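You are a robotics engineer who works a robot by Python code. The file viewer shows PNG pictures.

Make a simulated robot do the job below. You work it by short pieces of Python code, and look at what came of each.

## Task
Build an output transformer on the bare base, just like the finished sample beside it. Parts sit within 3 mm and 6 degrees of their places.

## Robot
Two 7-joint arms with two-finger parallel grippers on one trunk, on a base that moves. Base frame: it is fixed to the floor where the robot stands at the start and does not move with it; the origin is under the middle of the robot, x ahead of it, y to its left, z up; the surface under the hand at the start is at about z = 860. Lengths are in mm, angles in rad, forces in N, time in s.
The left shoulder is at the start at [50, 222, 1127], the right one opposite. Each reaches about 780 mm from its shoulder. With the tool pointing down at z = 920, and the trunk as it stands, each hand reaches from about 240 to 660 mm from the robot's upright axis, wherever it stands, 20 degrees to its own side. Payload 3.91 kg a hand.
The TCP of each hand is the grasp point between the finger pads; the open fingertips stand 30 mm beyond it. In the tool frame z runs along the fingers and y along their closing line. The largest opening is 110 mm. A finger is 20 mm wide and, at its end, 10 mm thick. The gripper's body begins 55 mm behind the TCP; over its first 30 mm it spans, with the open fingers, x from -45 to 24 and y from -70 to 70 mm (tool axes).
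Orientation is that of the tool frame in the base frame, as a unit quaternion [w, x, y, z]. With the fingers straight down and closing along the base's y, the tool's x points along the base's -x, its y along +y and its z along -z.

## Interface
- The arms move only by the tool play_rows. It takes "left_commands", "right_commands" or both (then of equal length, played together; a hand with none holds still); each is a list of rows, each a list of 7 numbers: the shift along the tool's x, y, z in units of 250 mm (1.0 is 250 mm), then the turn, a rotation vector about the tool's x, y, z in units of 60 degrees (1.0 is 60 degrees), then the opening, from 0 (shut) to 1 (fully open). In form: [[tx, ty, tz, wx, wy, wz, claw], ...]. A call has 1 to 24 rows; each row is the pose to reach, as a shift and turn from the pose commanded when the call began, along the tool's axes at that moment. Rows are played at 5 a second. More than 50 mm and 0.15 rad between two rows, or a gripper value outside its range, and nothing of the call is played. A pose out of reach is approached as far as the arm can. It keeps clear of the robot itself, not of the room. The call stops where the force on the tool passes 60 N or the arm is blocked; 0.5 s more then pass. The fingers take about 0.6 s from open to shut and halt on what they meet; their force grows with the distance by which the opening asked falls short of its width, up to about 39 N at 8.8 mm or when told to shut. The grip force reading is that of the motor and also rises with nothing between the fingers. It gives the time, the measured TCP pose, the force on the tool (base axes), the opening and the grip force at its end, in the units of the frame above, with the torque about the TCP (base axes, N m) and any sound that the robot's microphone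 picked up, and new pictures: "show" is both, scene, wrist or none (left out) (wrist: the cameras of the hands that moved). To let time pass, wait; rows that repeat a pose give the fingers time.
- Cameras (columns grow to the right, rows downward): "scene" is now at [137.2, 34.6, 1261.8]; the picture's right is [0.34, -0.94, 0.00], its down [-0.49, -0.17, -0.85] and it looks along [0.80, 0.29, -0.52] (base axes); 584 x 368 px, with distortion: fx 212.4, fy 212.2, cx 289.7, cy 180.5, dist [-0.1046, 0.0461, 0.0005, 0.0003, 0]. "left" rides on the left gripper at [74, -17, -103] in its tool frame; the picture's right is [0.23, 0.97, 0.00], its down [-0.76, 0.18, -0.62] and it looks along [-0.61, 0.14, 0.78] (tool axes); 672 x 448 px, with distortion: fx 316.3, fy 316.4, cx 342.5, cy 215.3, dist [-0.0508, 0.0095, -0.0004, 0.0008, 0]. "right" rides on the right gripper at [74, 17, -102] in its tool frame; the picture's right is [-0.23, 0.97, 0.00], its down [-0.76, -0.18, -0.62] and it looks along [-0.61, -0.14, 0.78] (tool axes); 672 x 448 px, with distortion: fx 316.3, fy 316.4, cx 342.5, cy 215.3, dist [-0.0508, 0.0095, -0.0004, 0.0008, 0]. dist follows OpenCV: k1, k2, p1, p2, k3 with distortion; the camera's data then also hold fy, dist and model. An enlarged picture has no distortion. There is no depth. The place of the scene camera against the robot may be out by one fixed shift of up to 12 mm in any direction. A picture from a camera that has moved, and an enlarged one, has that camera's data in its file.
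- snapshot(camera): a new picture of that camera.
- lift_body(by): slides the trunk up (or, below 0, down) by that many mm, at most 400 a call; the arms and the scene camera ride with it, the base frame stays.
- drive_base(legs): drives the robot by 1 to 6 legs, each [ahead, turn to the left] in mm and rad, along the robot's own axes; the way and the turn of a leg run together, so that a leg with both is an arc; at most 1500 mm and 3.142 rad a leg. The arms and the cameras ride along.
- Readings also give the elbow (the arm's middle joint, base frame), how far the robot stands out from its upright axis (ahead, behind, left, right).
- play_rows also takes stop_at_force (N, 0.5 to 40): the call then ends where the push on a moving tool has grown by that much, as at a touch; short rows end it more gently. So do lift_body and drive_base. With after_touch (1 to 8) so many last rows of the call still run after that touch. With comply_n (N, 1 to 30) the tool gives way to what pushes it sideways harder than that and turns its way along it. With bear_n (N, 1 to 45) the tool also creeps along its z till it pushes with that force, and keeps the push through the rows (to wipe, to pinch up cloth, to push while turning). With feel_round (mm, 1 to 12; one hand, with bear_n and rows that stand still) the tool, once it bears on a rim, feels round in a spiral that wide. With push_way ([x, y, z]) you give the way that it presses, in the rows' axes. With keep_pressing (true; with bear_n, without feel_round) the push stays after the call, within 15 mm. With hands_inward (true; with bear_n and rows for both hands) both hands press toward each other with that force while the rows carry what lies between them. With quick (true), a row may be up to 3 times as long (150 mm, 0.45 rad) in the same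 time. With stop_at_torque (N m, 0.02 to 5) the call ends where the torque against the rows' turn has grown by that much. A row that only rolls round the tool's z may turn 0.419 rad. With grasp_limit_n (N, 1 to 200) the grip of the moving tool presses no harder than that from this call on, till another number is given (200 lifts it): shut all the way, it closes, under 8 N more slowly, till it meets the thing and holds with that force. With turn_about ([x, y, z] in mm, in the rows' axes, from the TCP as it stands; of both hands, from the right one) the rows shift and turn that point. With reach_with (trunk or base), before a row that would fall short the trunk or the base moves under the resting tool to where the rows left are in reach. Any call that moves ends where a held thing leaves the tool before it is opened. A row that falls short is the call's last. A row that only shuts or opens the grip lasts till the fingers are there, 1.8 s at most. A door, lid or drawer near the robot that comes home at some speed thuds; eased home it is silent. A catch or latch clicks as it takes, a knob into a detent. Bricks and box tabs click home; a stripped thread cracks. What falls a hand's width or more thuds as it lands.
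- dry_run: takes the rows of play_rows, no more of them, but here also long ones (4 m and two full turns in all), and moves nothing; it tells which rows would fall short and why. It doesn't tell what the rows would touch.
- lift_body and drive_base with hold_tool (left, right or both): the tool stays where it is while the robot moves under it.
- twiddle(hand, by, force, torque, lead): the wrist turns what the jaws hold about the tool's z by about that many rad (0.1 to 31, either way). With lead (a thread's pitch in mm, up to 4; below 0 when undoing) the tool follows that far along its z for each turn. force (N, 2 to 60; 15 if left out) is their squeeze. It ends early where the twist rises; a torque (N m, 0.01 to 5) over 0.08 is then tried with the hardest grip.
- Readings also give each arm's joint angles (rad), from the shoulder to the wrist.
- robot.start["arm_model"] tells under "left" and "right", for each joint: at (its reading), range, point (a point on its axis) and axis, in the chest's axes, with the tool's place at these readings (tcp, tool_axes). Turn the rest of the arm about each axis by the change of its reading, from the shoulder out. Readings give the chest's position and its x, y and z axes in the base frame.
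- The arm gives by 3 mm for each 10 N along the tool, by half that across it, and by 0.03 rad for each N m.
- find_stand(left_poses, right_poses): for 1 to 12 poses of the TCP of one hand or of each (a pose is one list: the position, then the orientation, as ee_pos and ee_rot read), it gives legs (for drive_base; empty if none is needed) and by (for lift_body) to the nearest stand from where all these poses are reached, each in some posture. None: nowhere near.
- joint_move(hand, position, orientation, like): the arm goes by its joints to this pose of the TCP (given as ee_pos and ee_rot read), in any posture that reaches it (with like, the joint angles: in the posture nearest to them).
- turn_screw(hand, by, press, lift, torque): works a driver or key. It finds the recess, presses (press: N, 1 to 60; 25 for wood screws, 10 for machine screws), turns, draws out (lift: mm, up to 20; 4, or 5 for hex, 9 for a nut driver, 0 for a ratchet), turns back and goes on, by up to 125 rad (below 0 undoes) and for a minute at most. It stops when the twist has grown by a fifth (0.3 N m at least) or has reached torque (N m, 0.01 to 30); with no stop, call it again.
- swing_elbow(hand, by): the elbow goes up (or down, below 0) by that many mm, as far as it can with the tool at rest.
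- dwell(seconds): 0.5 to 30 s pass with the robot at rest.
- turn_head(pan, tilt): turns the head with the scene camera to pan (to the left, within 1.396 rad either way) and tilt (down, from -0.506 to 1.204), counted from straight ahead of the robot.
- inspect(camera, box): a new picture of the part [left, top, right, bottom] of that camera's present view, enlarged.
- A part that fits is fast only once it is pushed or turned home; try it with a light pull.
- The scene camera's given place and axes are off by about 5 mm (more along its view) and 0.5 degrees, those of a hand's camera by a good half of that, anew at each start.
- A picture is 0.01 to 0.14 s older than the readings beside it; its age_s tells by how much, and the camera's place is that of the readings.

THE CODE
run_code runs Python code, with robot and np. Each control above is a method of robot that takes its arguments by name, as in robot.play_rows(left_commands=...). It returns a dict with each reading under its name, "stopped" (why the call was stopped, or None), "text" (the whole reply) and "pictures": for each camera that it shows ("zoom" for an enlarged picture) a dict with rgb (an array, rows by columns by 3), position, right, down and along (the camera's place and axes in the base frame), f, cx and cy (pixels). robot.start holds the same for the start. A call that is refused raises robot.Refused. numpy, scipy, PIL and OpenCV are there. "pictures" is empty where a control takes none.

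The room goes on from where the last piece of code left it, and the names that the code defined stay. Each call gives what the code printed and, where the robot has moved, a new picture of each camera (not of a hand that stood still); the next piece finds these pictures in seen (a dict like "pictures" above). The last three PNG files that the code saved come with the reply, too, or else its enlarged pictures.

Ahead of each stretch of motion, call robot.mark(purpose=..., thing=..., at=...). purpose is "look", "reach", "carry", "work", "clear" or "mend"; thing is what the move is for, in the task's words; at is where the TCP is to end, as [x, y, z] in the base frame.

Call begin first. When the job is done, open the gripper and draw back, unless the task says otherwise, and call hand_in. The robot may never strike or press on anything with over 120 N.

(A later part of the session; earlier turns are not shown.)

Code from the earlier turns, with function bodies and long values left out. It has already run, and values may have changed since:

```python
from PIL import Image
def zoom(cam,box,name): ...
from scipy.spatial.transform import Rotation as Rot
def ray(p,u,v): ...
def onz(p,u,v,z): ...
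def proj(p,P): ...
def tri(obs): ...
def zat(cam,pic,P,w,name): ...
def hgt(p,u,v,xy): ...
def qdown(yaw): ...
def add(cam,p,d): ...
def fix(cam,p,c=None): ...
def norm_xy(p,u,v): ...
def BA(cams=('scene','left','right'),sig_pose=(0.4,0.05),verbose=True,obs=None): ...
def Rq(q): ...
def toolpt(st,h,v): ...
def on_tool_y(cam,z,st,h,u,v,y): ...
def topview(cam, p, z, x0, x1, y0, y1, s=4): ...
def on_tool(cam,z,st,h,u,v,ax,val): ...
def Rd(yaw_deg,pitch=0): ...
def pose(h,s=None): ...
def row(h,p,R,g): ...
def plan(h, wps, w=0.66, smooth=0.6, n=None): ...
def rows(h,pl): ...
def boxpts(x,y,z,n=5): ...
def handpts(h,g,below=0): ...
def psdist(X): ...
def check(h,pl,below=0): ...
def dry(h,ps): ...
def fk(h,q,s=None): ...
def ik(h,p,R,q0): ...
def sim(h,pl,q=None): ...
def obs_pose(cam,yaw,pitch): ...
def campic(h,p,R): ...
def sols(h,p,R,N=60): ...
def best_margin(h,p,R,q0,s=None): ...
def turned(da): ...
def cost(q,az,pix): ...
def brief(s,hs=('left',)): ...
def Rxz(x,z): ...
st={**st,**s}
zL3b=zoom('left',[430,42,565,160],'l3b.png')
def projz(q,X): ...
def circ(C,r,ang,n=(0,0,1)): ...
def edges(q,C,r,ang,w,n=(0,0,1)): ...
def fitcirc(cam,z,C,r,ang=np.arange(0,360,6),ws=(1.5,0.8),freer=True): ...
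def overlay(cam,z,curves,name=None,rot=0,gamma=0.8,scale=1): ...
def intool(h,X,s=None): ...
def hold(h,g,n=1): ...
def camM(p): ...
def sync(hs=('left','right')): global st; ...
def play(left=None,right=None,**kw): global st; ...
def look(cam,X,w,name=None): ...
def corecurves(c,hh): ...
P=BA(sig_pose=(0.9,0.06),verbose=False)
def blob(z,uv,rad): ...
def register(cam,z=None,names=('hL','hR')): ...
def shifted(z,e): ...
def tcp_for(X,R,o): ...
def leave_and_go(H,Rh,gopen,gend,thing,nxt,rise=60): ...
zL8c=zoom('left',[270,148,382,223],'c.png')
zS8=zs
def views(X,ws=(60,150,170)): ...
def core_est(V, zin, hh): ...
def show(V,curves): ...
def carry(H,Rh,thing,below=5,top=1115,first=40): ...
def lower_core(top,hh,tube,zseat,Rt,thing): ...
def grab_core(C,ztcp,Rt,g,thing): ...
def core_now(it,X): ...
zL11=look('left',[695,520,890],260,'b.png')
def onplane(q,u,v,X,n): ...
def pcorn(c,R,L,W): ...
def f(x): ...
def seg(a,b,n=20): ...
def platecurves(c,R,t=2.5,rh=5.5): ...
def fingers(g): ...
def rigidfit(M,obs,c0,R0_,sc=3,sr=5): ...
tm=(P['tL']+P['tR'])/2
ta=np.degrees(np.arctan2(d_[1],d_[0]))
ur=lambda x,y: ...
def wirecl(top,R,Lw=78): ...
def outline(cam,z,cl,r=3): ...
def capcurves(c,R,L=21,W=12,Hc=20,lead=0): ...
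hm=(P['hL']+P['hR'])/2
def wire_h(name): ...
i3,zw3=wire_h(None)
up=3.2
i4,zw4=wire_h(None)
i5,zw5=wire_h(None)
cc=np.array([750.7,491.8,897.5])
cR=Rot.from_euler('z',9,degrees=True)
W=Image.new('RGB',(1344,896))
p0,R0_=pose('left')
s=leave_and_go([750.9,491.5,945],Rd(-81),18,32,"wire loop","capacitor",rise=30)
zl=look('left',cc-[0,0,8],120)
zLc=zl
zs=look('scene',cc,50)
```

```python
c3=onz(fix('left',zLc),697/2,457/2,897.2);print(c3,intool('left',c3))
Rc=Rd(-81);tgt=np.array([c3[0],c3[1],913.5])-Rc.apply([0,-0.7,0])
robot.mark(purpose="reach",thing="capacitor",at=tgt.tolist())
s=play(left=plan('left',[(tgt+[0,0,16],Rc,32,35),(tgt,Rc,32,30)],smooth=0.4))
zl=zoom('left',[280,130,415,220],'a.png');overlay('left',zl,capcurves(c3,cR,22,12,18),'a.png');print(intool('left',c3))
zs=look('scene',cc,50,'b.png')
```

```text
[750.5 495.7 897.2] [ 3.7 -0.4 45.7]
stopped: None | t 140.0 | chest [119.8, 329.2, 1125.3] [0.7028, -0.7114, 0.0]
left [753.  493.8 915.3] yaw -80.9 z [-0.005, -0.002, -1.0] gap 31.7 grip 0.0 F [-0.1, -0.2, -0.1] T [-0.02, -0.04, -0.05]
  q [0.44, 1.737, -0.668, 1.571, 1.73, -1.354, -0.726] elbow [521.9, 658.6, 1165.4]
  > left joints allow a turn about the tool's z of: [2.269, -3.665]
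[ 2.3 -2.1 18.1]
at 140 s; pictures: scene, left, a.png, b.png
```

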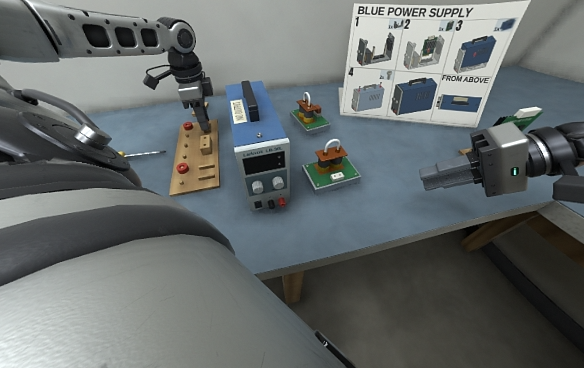

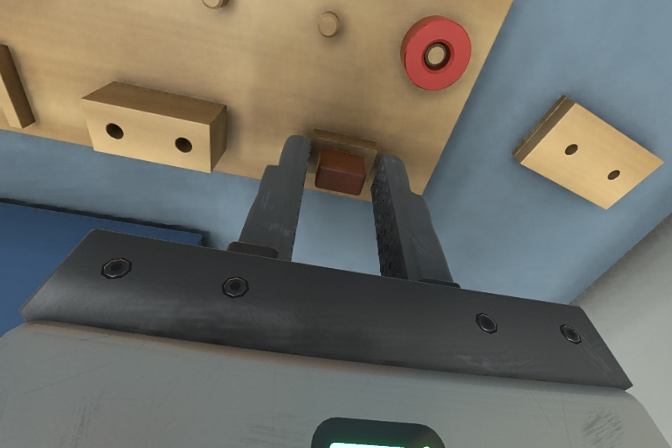

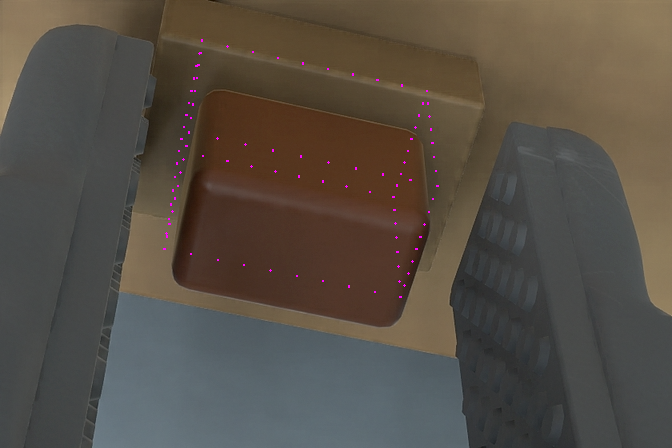

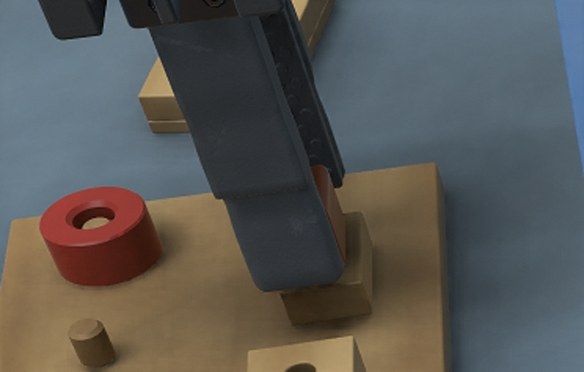

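```python
s=play(left=hold('left',0,3),grasp_limit_n=32)
zl=zoom('left',[280,130,415,220],'a.png')
assert 18<st['left_finger_gap']<24
sync();p0,R0_=pose('left')
robot.mark(purpose="carry",thing="capacitor",at=(p0+[0,0,22]).tolist())
s=play(left=plan('left',[(p0+[0,0,22],R0_,0,22)],smooth=0.4),stop_at_force=8,comply_n=2)
zl=zoom('left',[280,130,415,220],'b.png');zLc2=zl;stc=st
zs=look('scene',cc+[0,0,8],50,'c.png')
```

```text
stopped: None | t 141.2 | chest [119.8, 329.2, 1125.3] [0.7028, -0.7114, 0.0]
left [753.1 493.8 915.1] yaw -80.9 z [-0.005, -0.002, -1.0] gap 20.8 grip 29.4 F [-0.2, -0.3, 0.2] T [-0.03, 0.02, -0.01]
  q [0.44, 1.737, -0.668, 1.571, 1.728, -1.353, -0.726] elbow [521.9, 658.6, 1165.4]
  > left_mean force: [0.11, -0.04, -0.07]
  > right_mean force: [-0.09, 0.08, -0.13]
  > left joints allow a turn about the tool's z of: [2.269, -3.665]
stopped: None | t 143.0 | chest [119.8, 329.3, 1125.3] [0.7028, -0.7114, 0.0]
left [751.6 495.1 937. ] yaw -80.9 z [-0.006, -0.002, -1.0] gap 20.8 grip 29.2 F [0.5, 0.9, -0.4] T [0.04, 0.02, 0.0]
  q [0.457, 1.754, -0.628, 1.573, 1.742, -1.412, -0.728] elbow [519.2, 661.1, 1172.1]
  > left joints allow a turn about the tool's z of: [2.269, -4.189]
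at 143 s; pictures: scene, left, a.png, b.png, c.png
```

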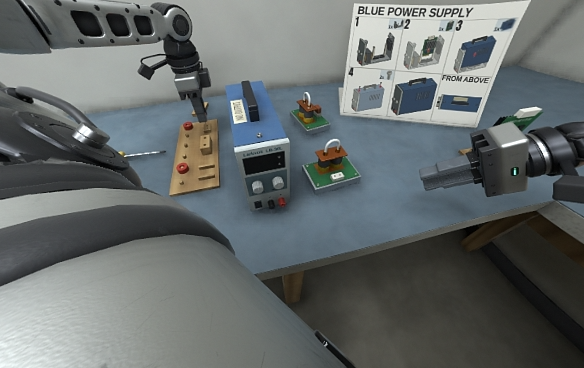

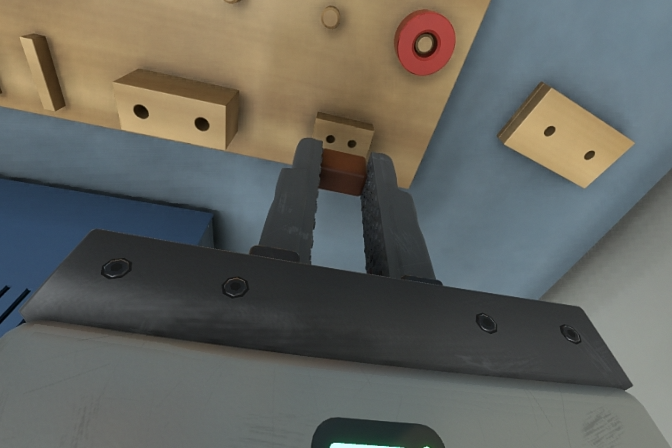

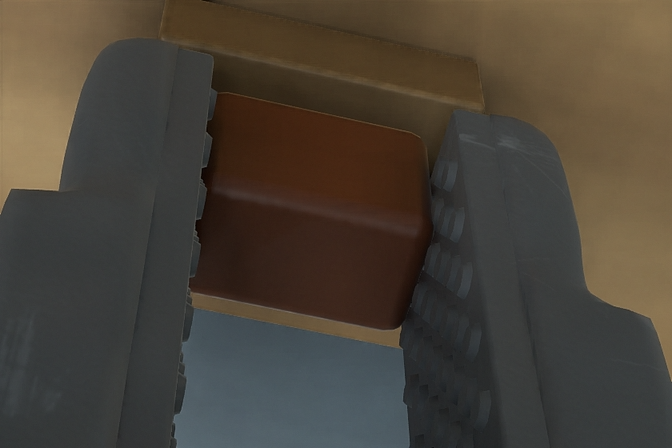

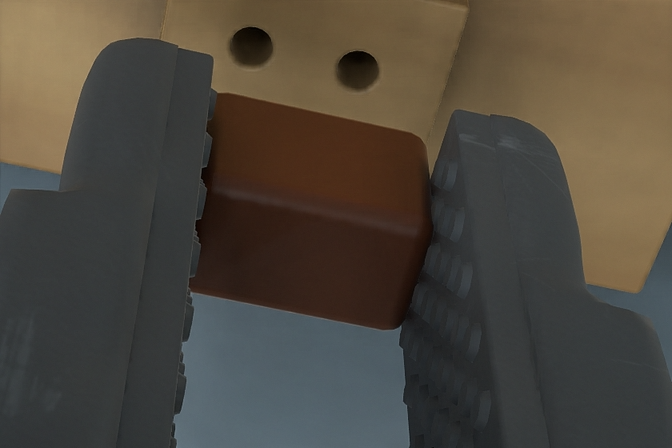

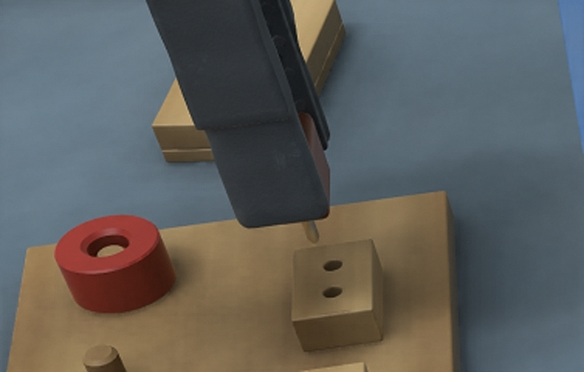

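```python
cin=np.array([-1.5,-0.7,17.7]);dh=P['hL']-P['hR'];ha=np.degrees(np.arctan2(dh[1],dh[0]));print(ha)
Rt=Rd(ta-90);H=tcp_for(hm+[0,0,36.5],Rt,cin);print(H)
t=robot.dry_run(left_commands=[row('left',*x) for x in [([745,495,1122],Rd(-65),0),([H[0],H[1],1122],Rd(0),0),(H,Rt,0),(H-[0,0,30],Rt,0)]])['text'];print(t)
assert t.startswith('every')
p0,R0_=pose('left')
w=[([p0[0],p0[1]+2,1000],Rd(-78),0,170),([p0[0]-10,p0[1]-4,1124],Rd(-60),0,230),([H[0],H[1]+2,1124],Rd(0),0,230),(H+[0,0,45],Rt,0,200),(H,Rt,0,90)]
pl=plan('left',w);pl=plan('left',w,n=24) if len(pl)>24 else pl;check('left',pl,below=15)
robot.mark(purpose="carry",thing="capacitor",at=H.tolist())
s=play(left=pl)
assert s['stopped'] is None
zr=shifted(look('right',hm+[0,0,12],112),register('right'));overlay('right',zr,[],'a.png',90,scale=2)
zs=look('scene',hm+[0,0,8],50);overlay('scene',zs,[],'b.png',scale=2)
zl=zoom('left',[270,105,435,215],'c.png');overlay('left',zl,[],'c.png',scale=2)
```

```text
104.28273367480686
[525.  174.5 944.5]
every row is in reach
left 22 rows; least gap to supply 29 at row 9
stopped: None | t 147.8 | chest [119.8, 329.3, 1125.8] [0.7028, -0.7114, 0.0]
left [525.  175.1 946.1] yaw 14.1 z [0.0, -0.004, -1.0] gap 20.8 grip 29.6 F [-0.2, -0.1, -0.3] T [0.01, 0.01, 0.01]
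  q [-0.908, 2.478, 0.784, 2.012, 1.934, -1.077, 2.089] elbow [577.8, 428.2, 1263.1]
  > left joints allow a turn about the tool's z of: [5.061, -0.873]
right shift [[1.13, -0.79, 0.13], [0.42, -1.0, -0.92]]
at 148 s; pictures: scene, left, a.png, b.png, c.png
```

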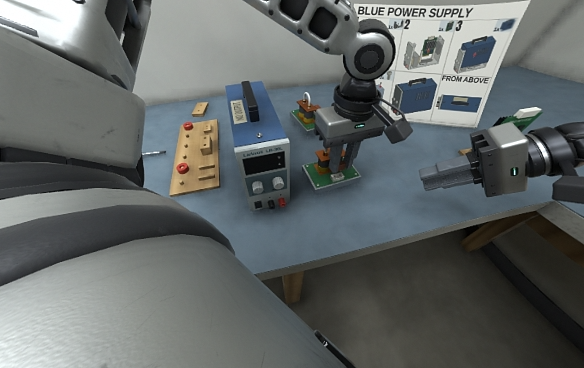

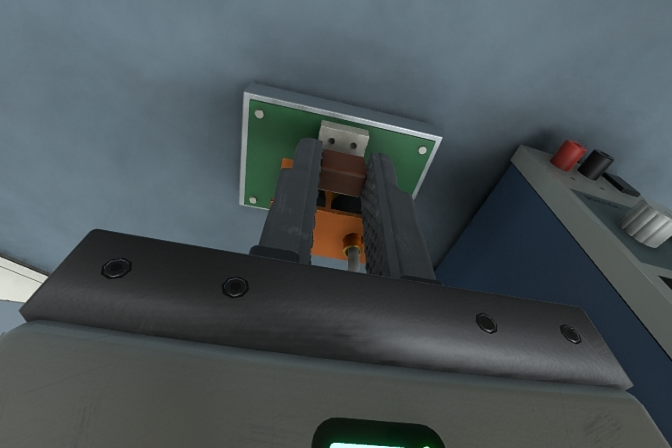

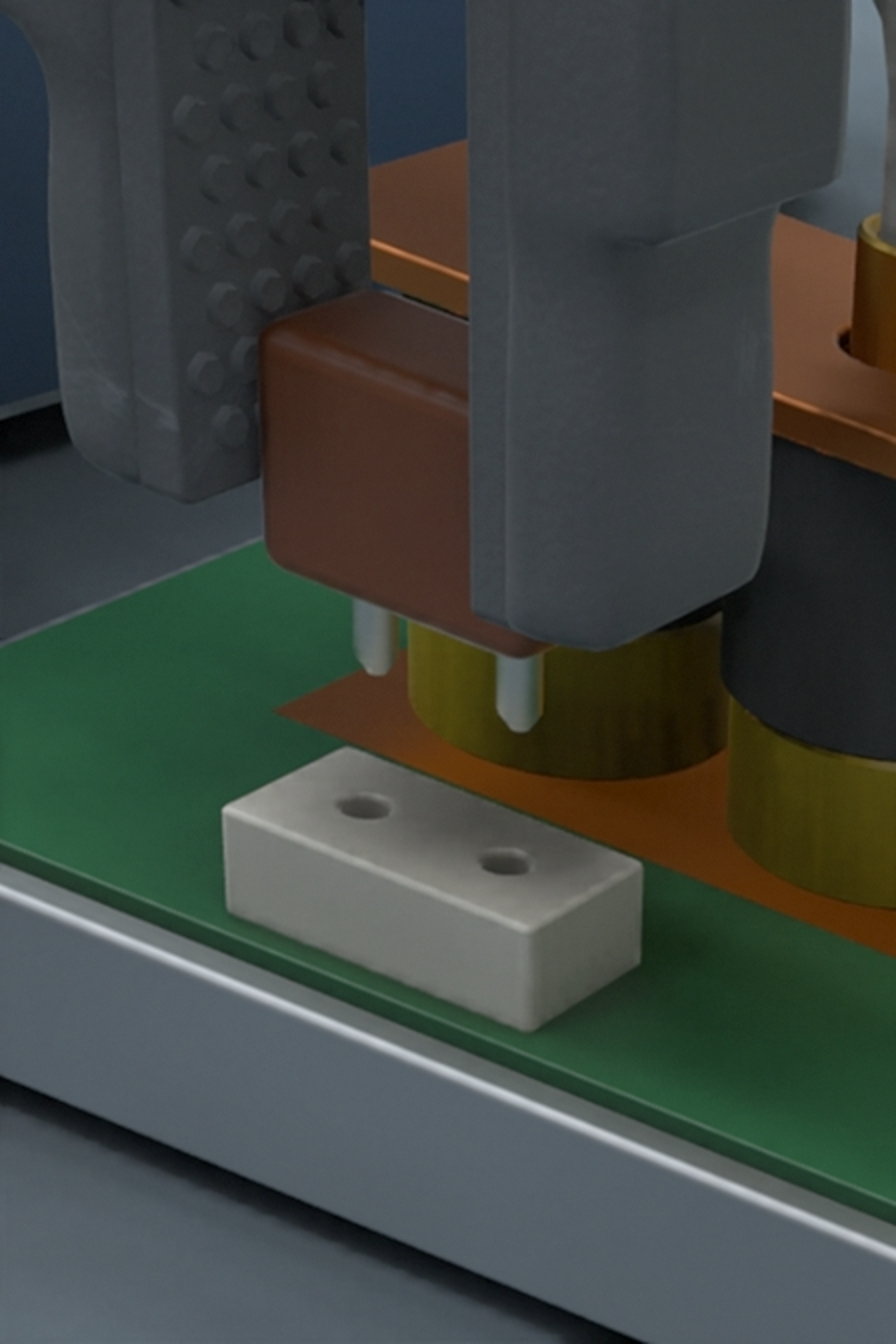

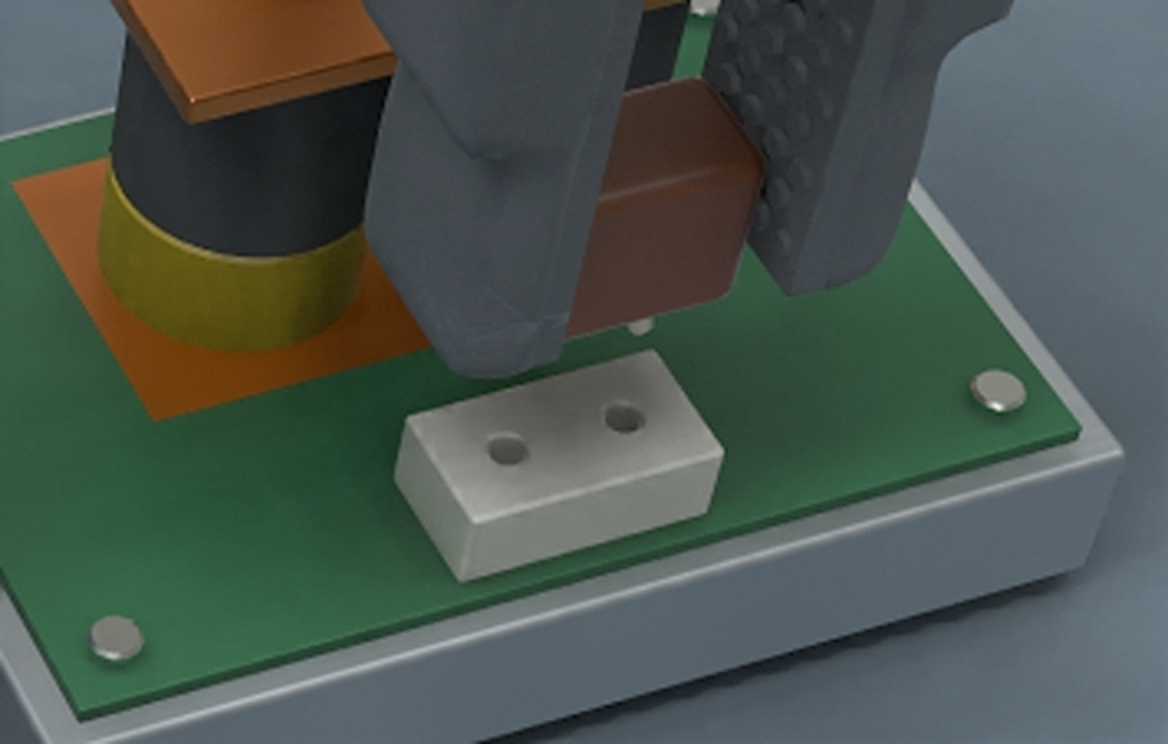

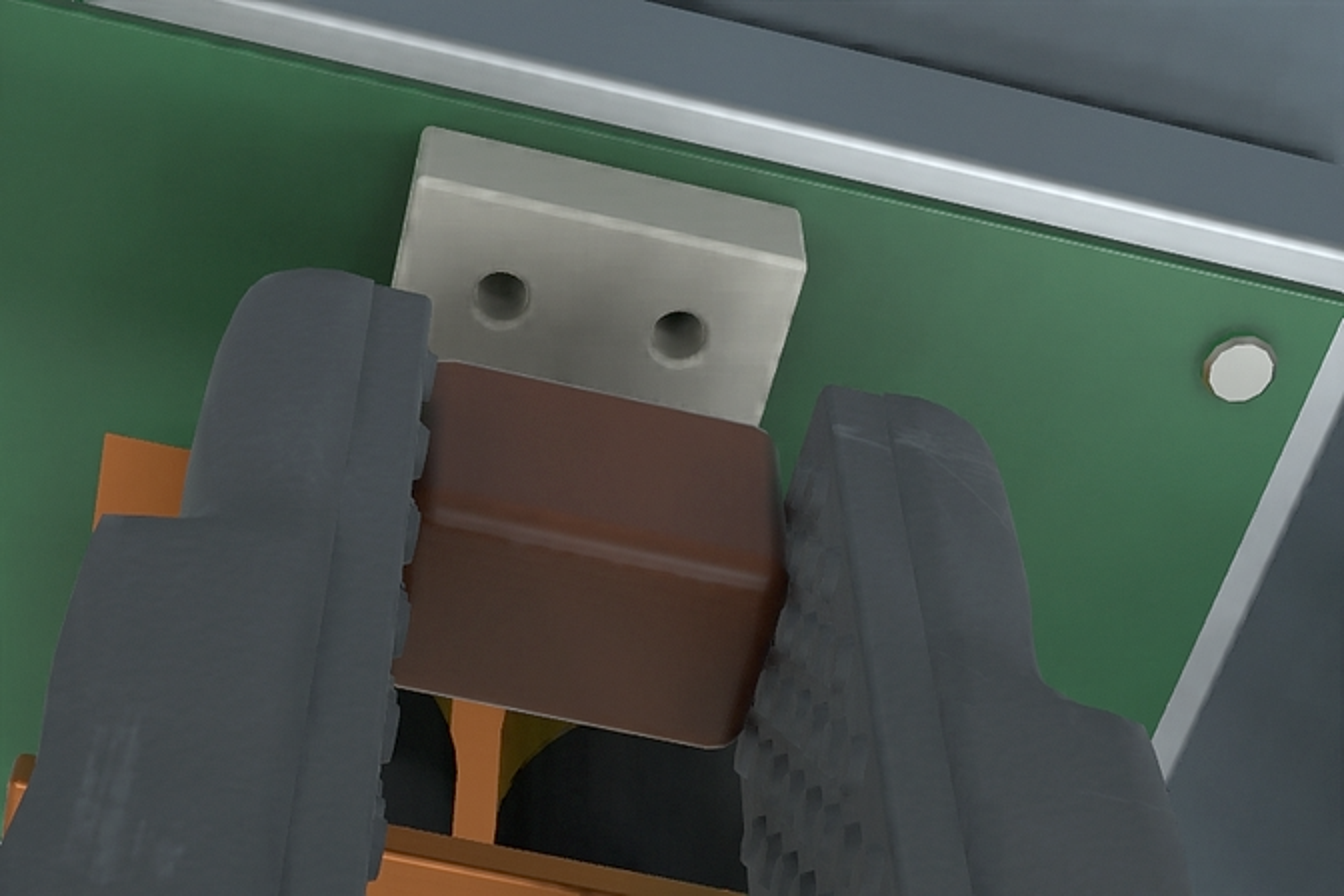

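```python
u2=lambda x,y:(671.25-y/2,x/2-0.25)
qr_=fix('right',zr);qs_=fix('scene',zs)
tR_,e1=tri([(qr_,*u2(521,727)),(qs_,638/2,329/2)]);hR_,e2=tri([(qr_,*u2(505,861)),(qs_,624/2,417/2)]);hL_,e3=tri([(qr_,*u2(363,805)),(qs_,507/2,449/2)])
dcap=hR_-tR_;print(dcap.round(2).tolist(),e1,e2,e3)
print('left lead predicted',projz(qr_,hL_-dcap)-projz(qr_,hL_),'seen',np.array(u2(377,670))-u2(363,805))
ql=fix('left',zl);hl=(onz(ql,501/2,299/2,890.3)+onz(ql,679/2,338/2,890.3))/2;print('left view',hl-toolpt(st,'left',cin+[0,0,26.5]))
```

```text
[-1.54, -0.19, -10.31] [0.42, 0.42] [0.42, 0.42] [0.43, 0.43]
left lead predicted [[67.1  6.7]] seen [67.5  7. ]
left view [ -0.3   0.5 -11.6]
at 148 s; pictures: none, as the robot has not moved
```

```python
p0,R0_=pose('left');pc0=p0.copy();a=p0+[-1.45,-0.1,-6.5];b=p0+[-1.45,-0.1,-19.5]
robot.mark(purpose="carry",thing="capacitor",at=b.tolist())
s=play(left=plan('left',[(a,R0_,0,9),(a-[0,0,6],R0_,0,6),(b,R0_,0,7)],smooth=0.2),stop_at_force=5,comply_n=2)
print('went',pose('left')[0]-pc0)
zr=look('right',hm+[0,0,8],112);i1=overlay('right',zr,[],'a.png',90)
zs=look('scene',hm+[0,0,8],50,'b.png')
```

```text
stopped: stopped in row 12 (left hand): the force on the tool changed by as much as was asked; the commanded pose now lies on the row's line, as far along as the tool got | t 150.7 | chest [119.8, 329.2, 1125.7] [0.7028, -0.7114, 0.0]
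left [525.5 174.2 933.7] yaw 14.2 z [0.001, -0.004, -1.0] gap 20.8 grip 29.7 F [-0.8, -0.7, -1.0] T [-0.05, -0.01, 0.04]
  q [-0.932, 2.491, 0.768, 2.016, 1.909, -1.045, 2.108] elbow [577.8, 423.2, 1262.7]
  > left joints allow a turn about the tool's z of: [5.061, -0.873]
  > stopped in row 12 (left hand): the force on the tool changed by as much as was asked; the commanded pose now lies on the row's line, as far along as the tool got
went [  0.5  -0.9 -12.3]
at 151 s; pictures: scene, left, a.png, b.png
```

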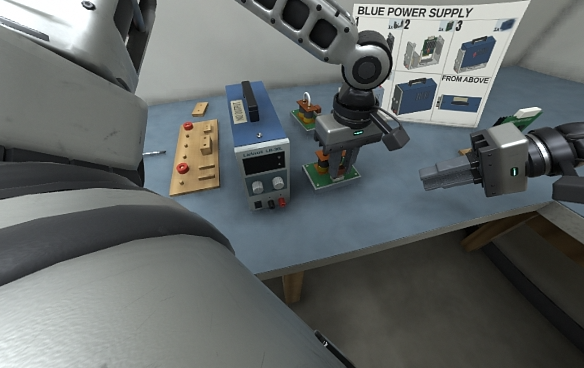

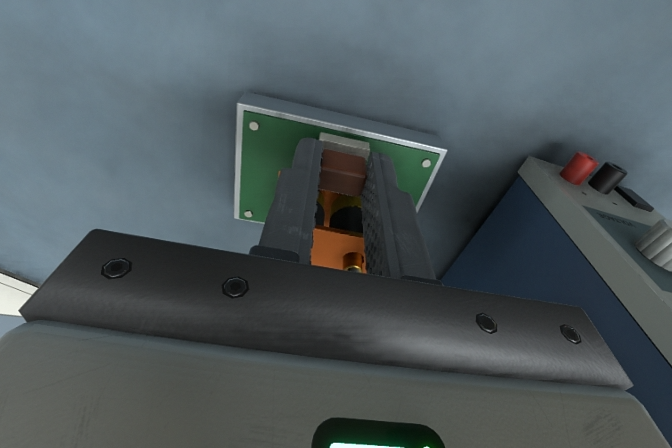

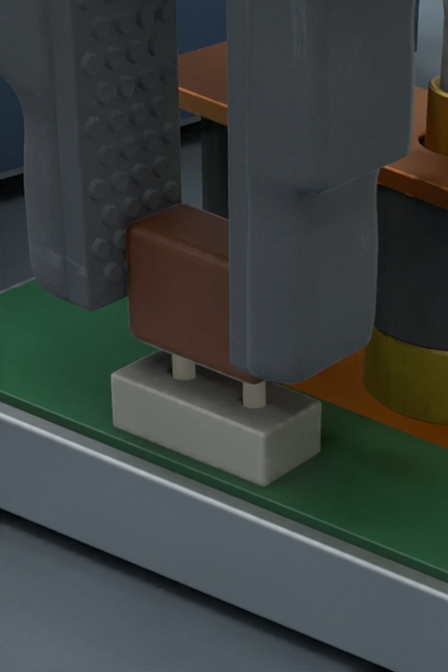

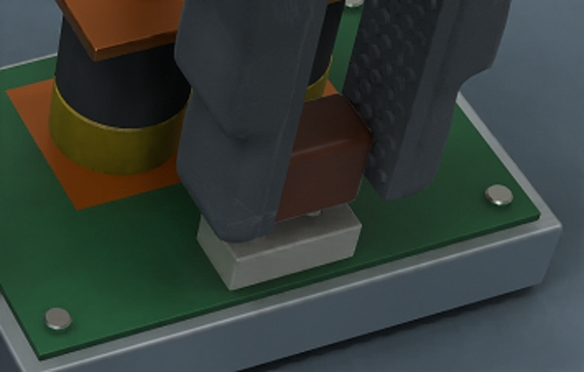

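```python
p0,R0_=pose('left')
robot.mark(purpose="work",thing="capacitor",at=(p0-[0,0,5]).tolist())
s=play(left=hold('left',0,9),bear_n=18)
print('went',pose('left')[0]-pc0)
zr=look('right',hm+[0,0,8],112);i2=overlay('right',zr,[],None,90)
W=Image.new('RGB',(896,672));W.paste(i1,(0,0));W.paste(i2,(448,0));W.save('a.png')
zs=look('scene',hm+[0,0,8],50,'b.png')
```

```text
stopped: None | t 152.6 | chest [119.7, 330.2, 1127.1] [0.7028, -0.7114, 0.0015]
left [524.2 174.4 927.1] yaw 14.2 z [0.004, -0.004, -1.0] gap 20.8 grip 29.9 F [1.4, 4.1, 19.3] T [0.24, -0.02, 0.01]
  q [-0.944, 2.499, 0.759, 2.012, 1.894, -1.03, 2.117] elbow [577.7, 416.0, 1259.2]
  > left_mean force: [0.26, 2.69, 13.51]
  > right_mean force: [0.19, -0.06, 0.1]
  > left joints allow a turn about the tool's z of: [5.061, -0.873]
  > heard: snap
went [ -0.8  -0.7 -18.9]
at 153 s; pictures: scene, left, a.png, b.png
```

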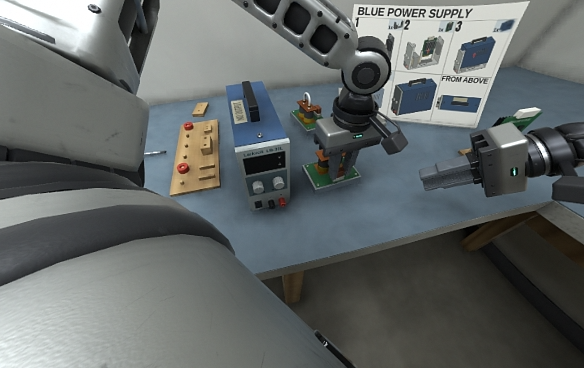

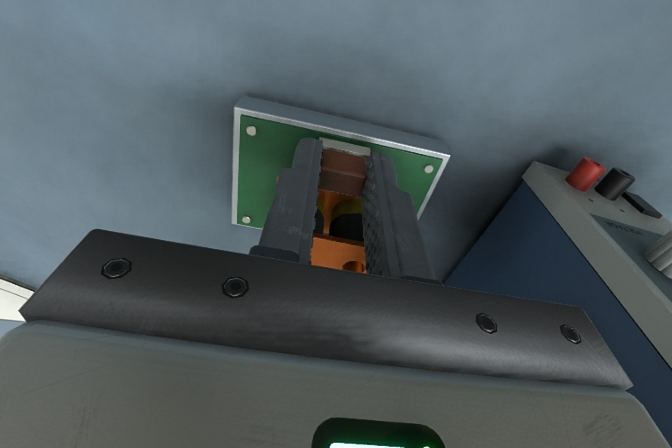

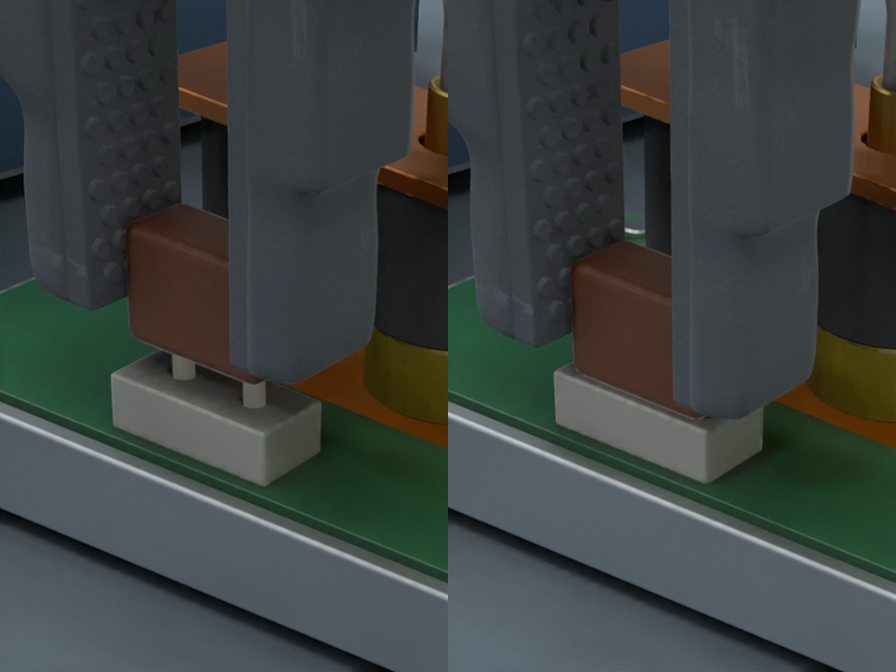

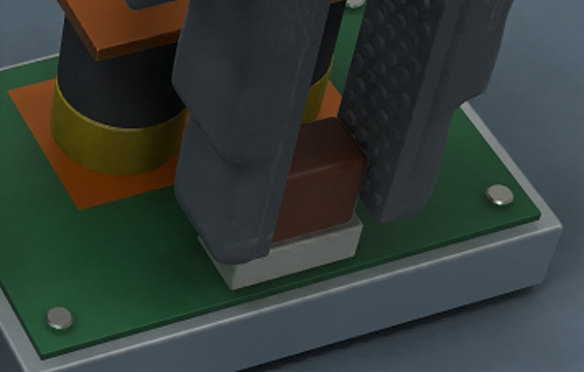

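```python
p0,R0_=pose('left')
robot.mark(purpose="work",thing="capacitor",at=p0.tolist())
s=play(left=[(p0+[0,0,10.2*k],R0_,0) for k in (0.35,0.7,0.9,1,1,1)])
zr=look('right',hm+[0,0,8],112);i3=overlay('right',zr,[],None,90)
W=Image.new('RGB',(896,672));W.paste(i2,(0,0));W.paste(i3,(448,0));W.save('a.png')
```

```text
stopped: None | t 153.9 | chest [120.9, 329.1, 1125.4] [0.7028, -0.7114, -0.0003]
left [524.8 174.8 928.1] yaw 14.2 z [-0.001, -0.006, -1.0] gap 20.8 grip 29.9 F [1.2, -0.8, -4.0] T [-0.03, 0.03, 0.0]
  q [-0.939, 2.494, 0.759, 2.016, 1.901, -1.031, 2.112] elbow [579.6, 421.0, 1259.0]
  > left_mean force: [0.44, -0.58, -4.02]
  > right_mean force: [-0.02, -0.36, 0.1]
  > left joints allow a turn about the tool's z of: [5.061, -0.873]
at 154 s; pictures: scene, a.png
```

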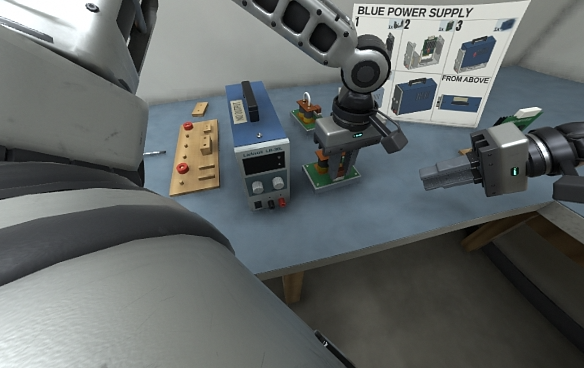

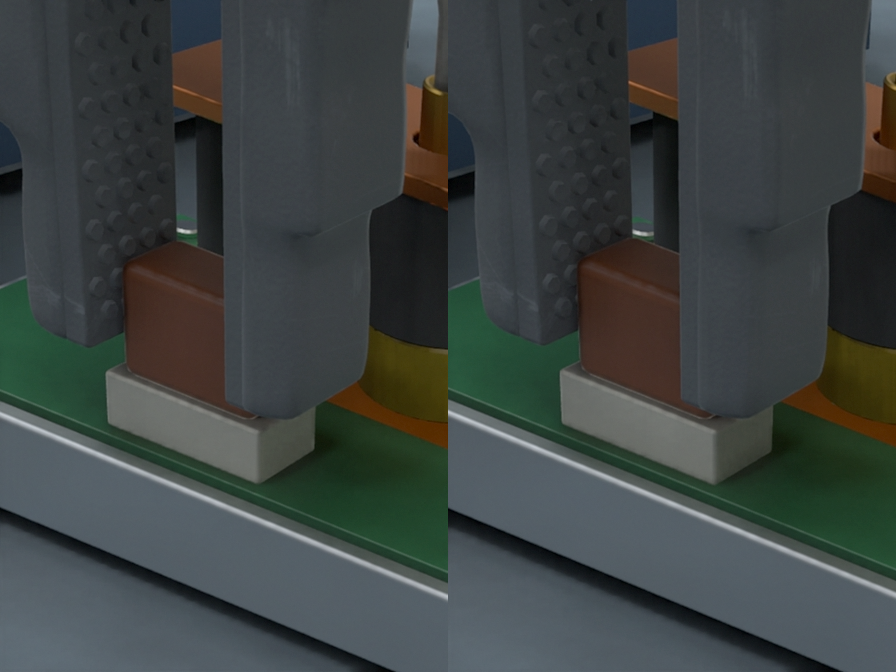

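```python
p0,R0_=pose('left');End=np.array([510,175,1110.])
robot.mark(purpose="clear",thing="capacitor",at=End.tolist())
s=play(left=hold('left',34))
p0,R0_=pose('left')
pl=plan('left',[(p0+[0,0,35],R0_,36,80),(End,R0_,110,180)]);check('left',pl)
s=play(left=pl)
za=look('right',tm-[10,0,15],185);zb=look('right',[768,205,915],112)
W=Image.new('RGB',(896,672));W.paste(overlay('right',za,[],None,90),(0,0));W.paste(overlay('right',zb,[],None,90),(448,0));W.save('a.png')
zc=look('scene',[640,330,900],230,'b.png');zd=look('left',tm-[10,0,30],170,'c.png')
for k in ('sFL','sFR','sBL','sBR'):
    C,rr=fitcirc('left',zd,P[k],2.4,ws=(1.8,1,.6));print(k,(C-P[k])[:2])
```

```text
stopped: None | t 154.5 | chest [120.6, 329.2, 1125.5] [0.7028, -0.7114, -0.0001]
left [524.7 173.4 929.3] yaw 14.2 z [0.0, -0.006, -1.0] gap 33.9 grip 0.2 F [-0.3, 0.2, -0.3] T [0.0, -0.02, -0.01]
  q [-0.937, 2.494, 0.761, 2.014, 1.904, -1.033, 2.108] elbow [580.6, 423.4, 1259.4]
  > left_mean force: [0.14, 0.1, -1.59]
  > right_mean force: [-0.1, 0.42, 0.28]
  > left joints allow a turn about the tool's z of: [5.061, -0.873]
left 10 rows; least gap to supply 46 at row 4
stopped: None | t 156.9 | chest [120.0, 328.8, 1126.1] [0.7028, -0.7114, 0.0]
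left [ 509.5  174.8 1109.8] yaw 14.2 z [0.001, -0.006, -1.0] gap 108.8 grip 0.1 F [-0.1, 0.3, 0.5] T [-0.01, 0.01, 0.02]
  q [-0.691, 2.438, 1.066, 1.88, 2.211, -1.508, 2.026] elbow [553.1, 461.3, 1304.9]
  > left joints allow a turn about the tool's z of: [5.061, -1.047]
sFL [-0.9 -0.2]
sFR [-0.8 -0.6]
sBL [-0.9 -0.4]
sBR [-1.  -0.7]
at 157 s; pictures: scene, left, a.png, b.png, c.png
```

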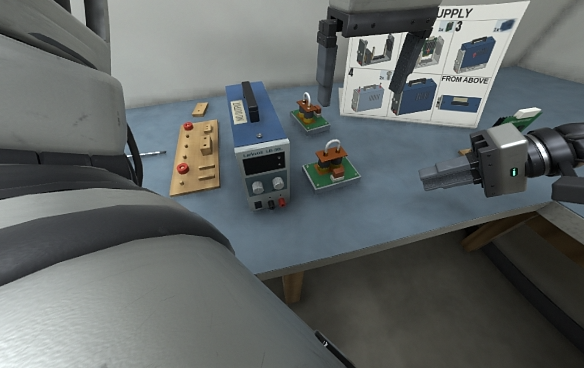

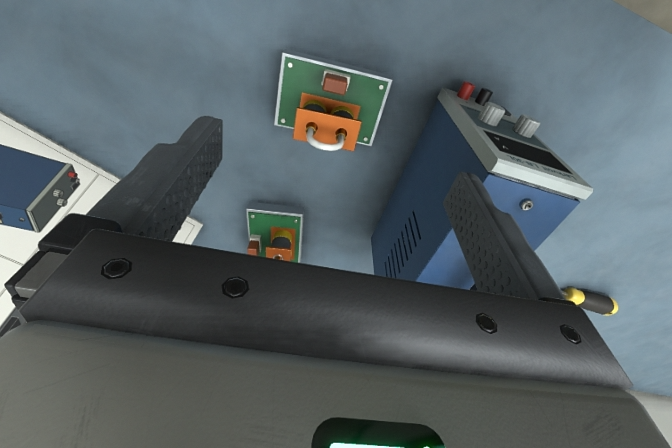

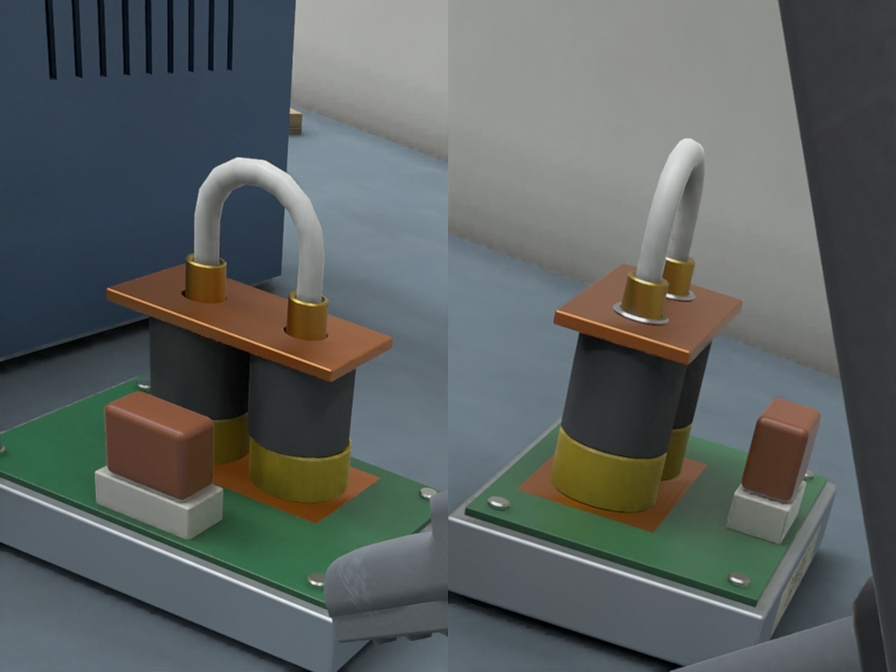

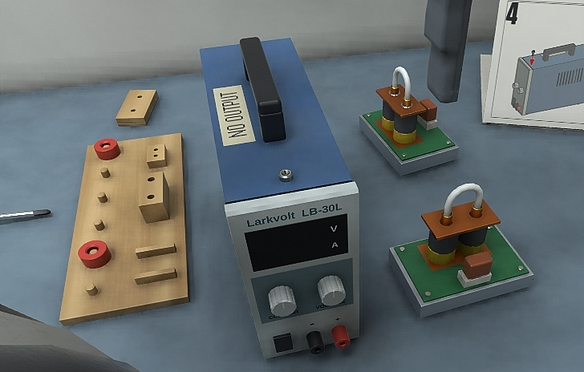

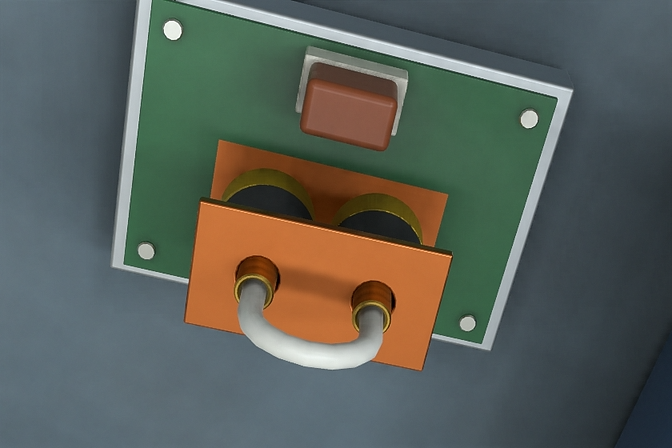

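Request:
hand_in()

```text
Handed in.
```

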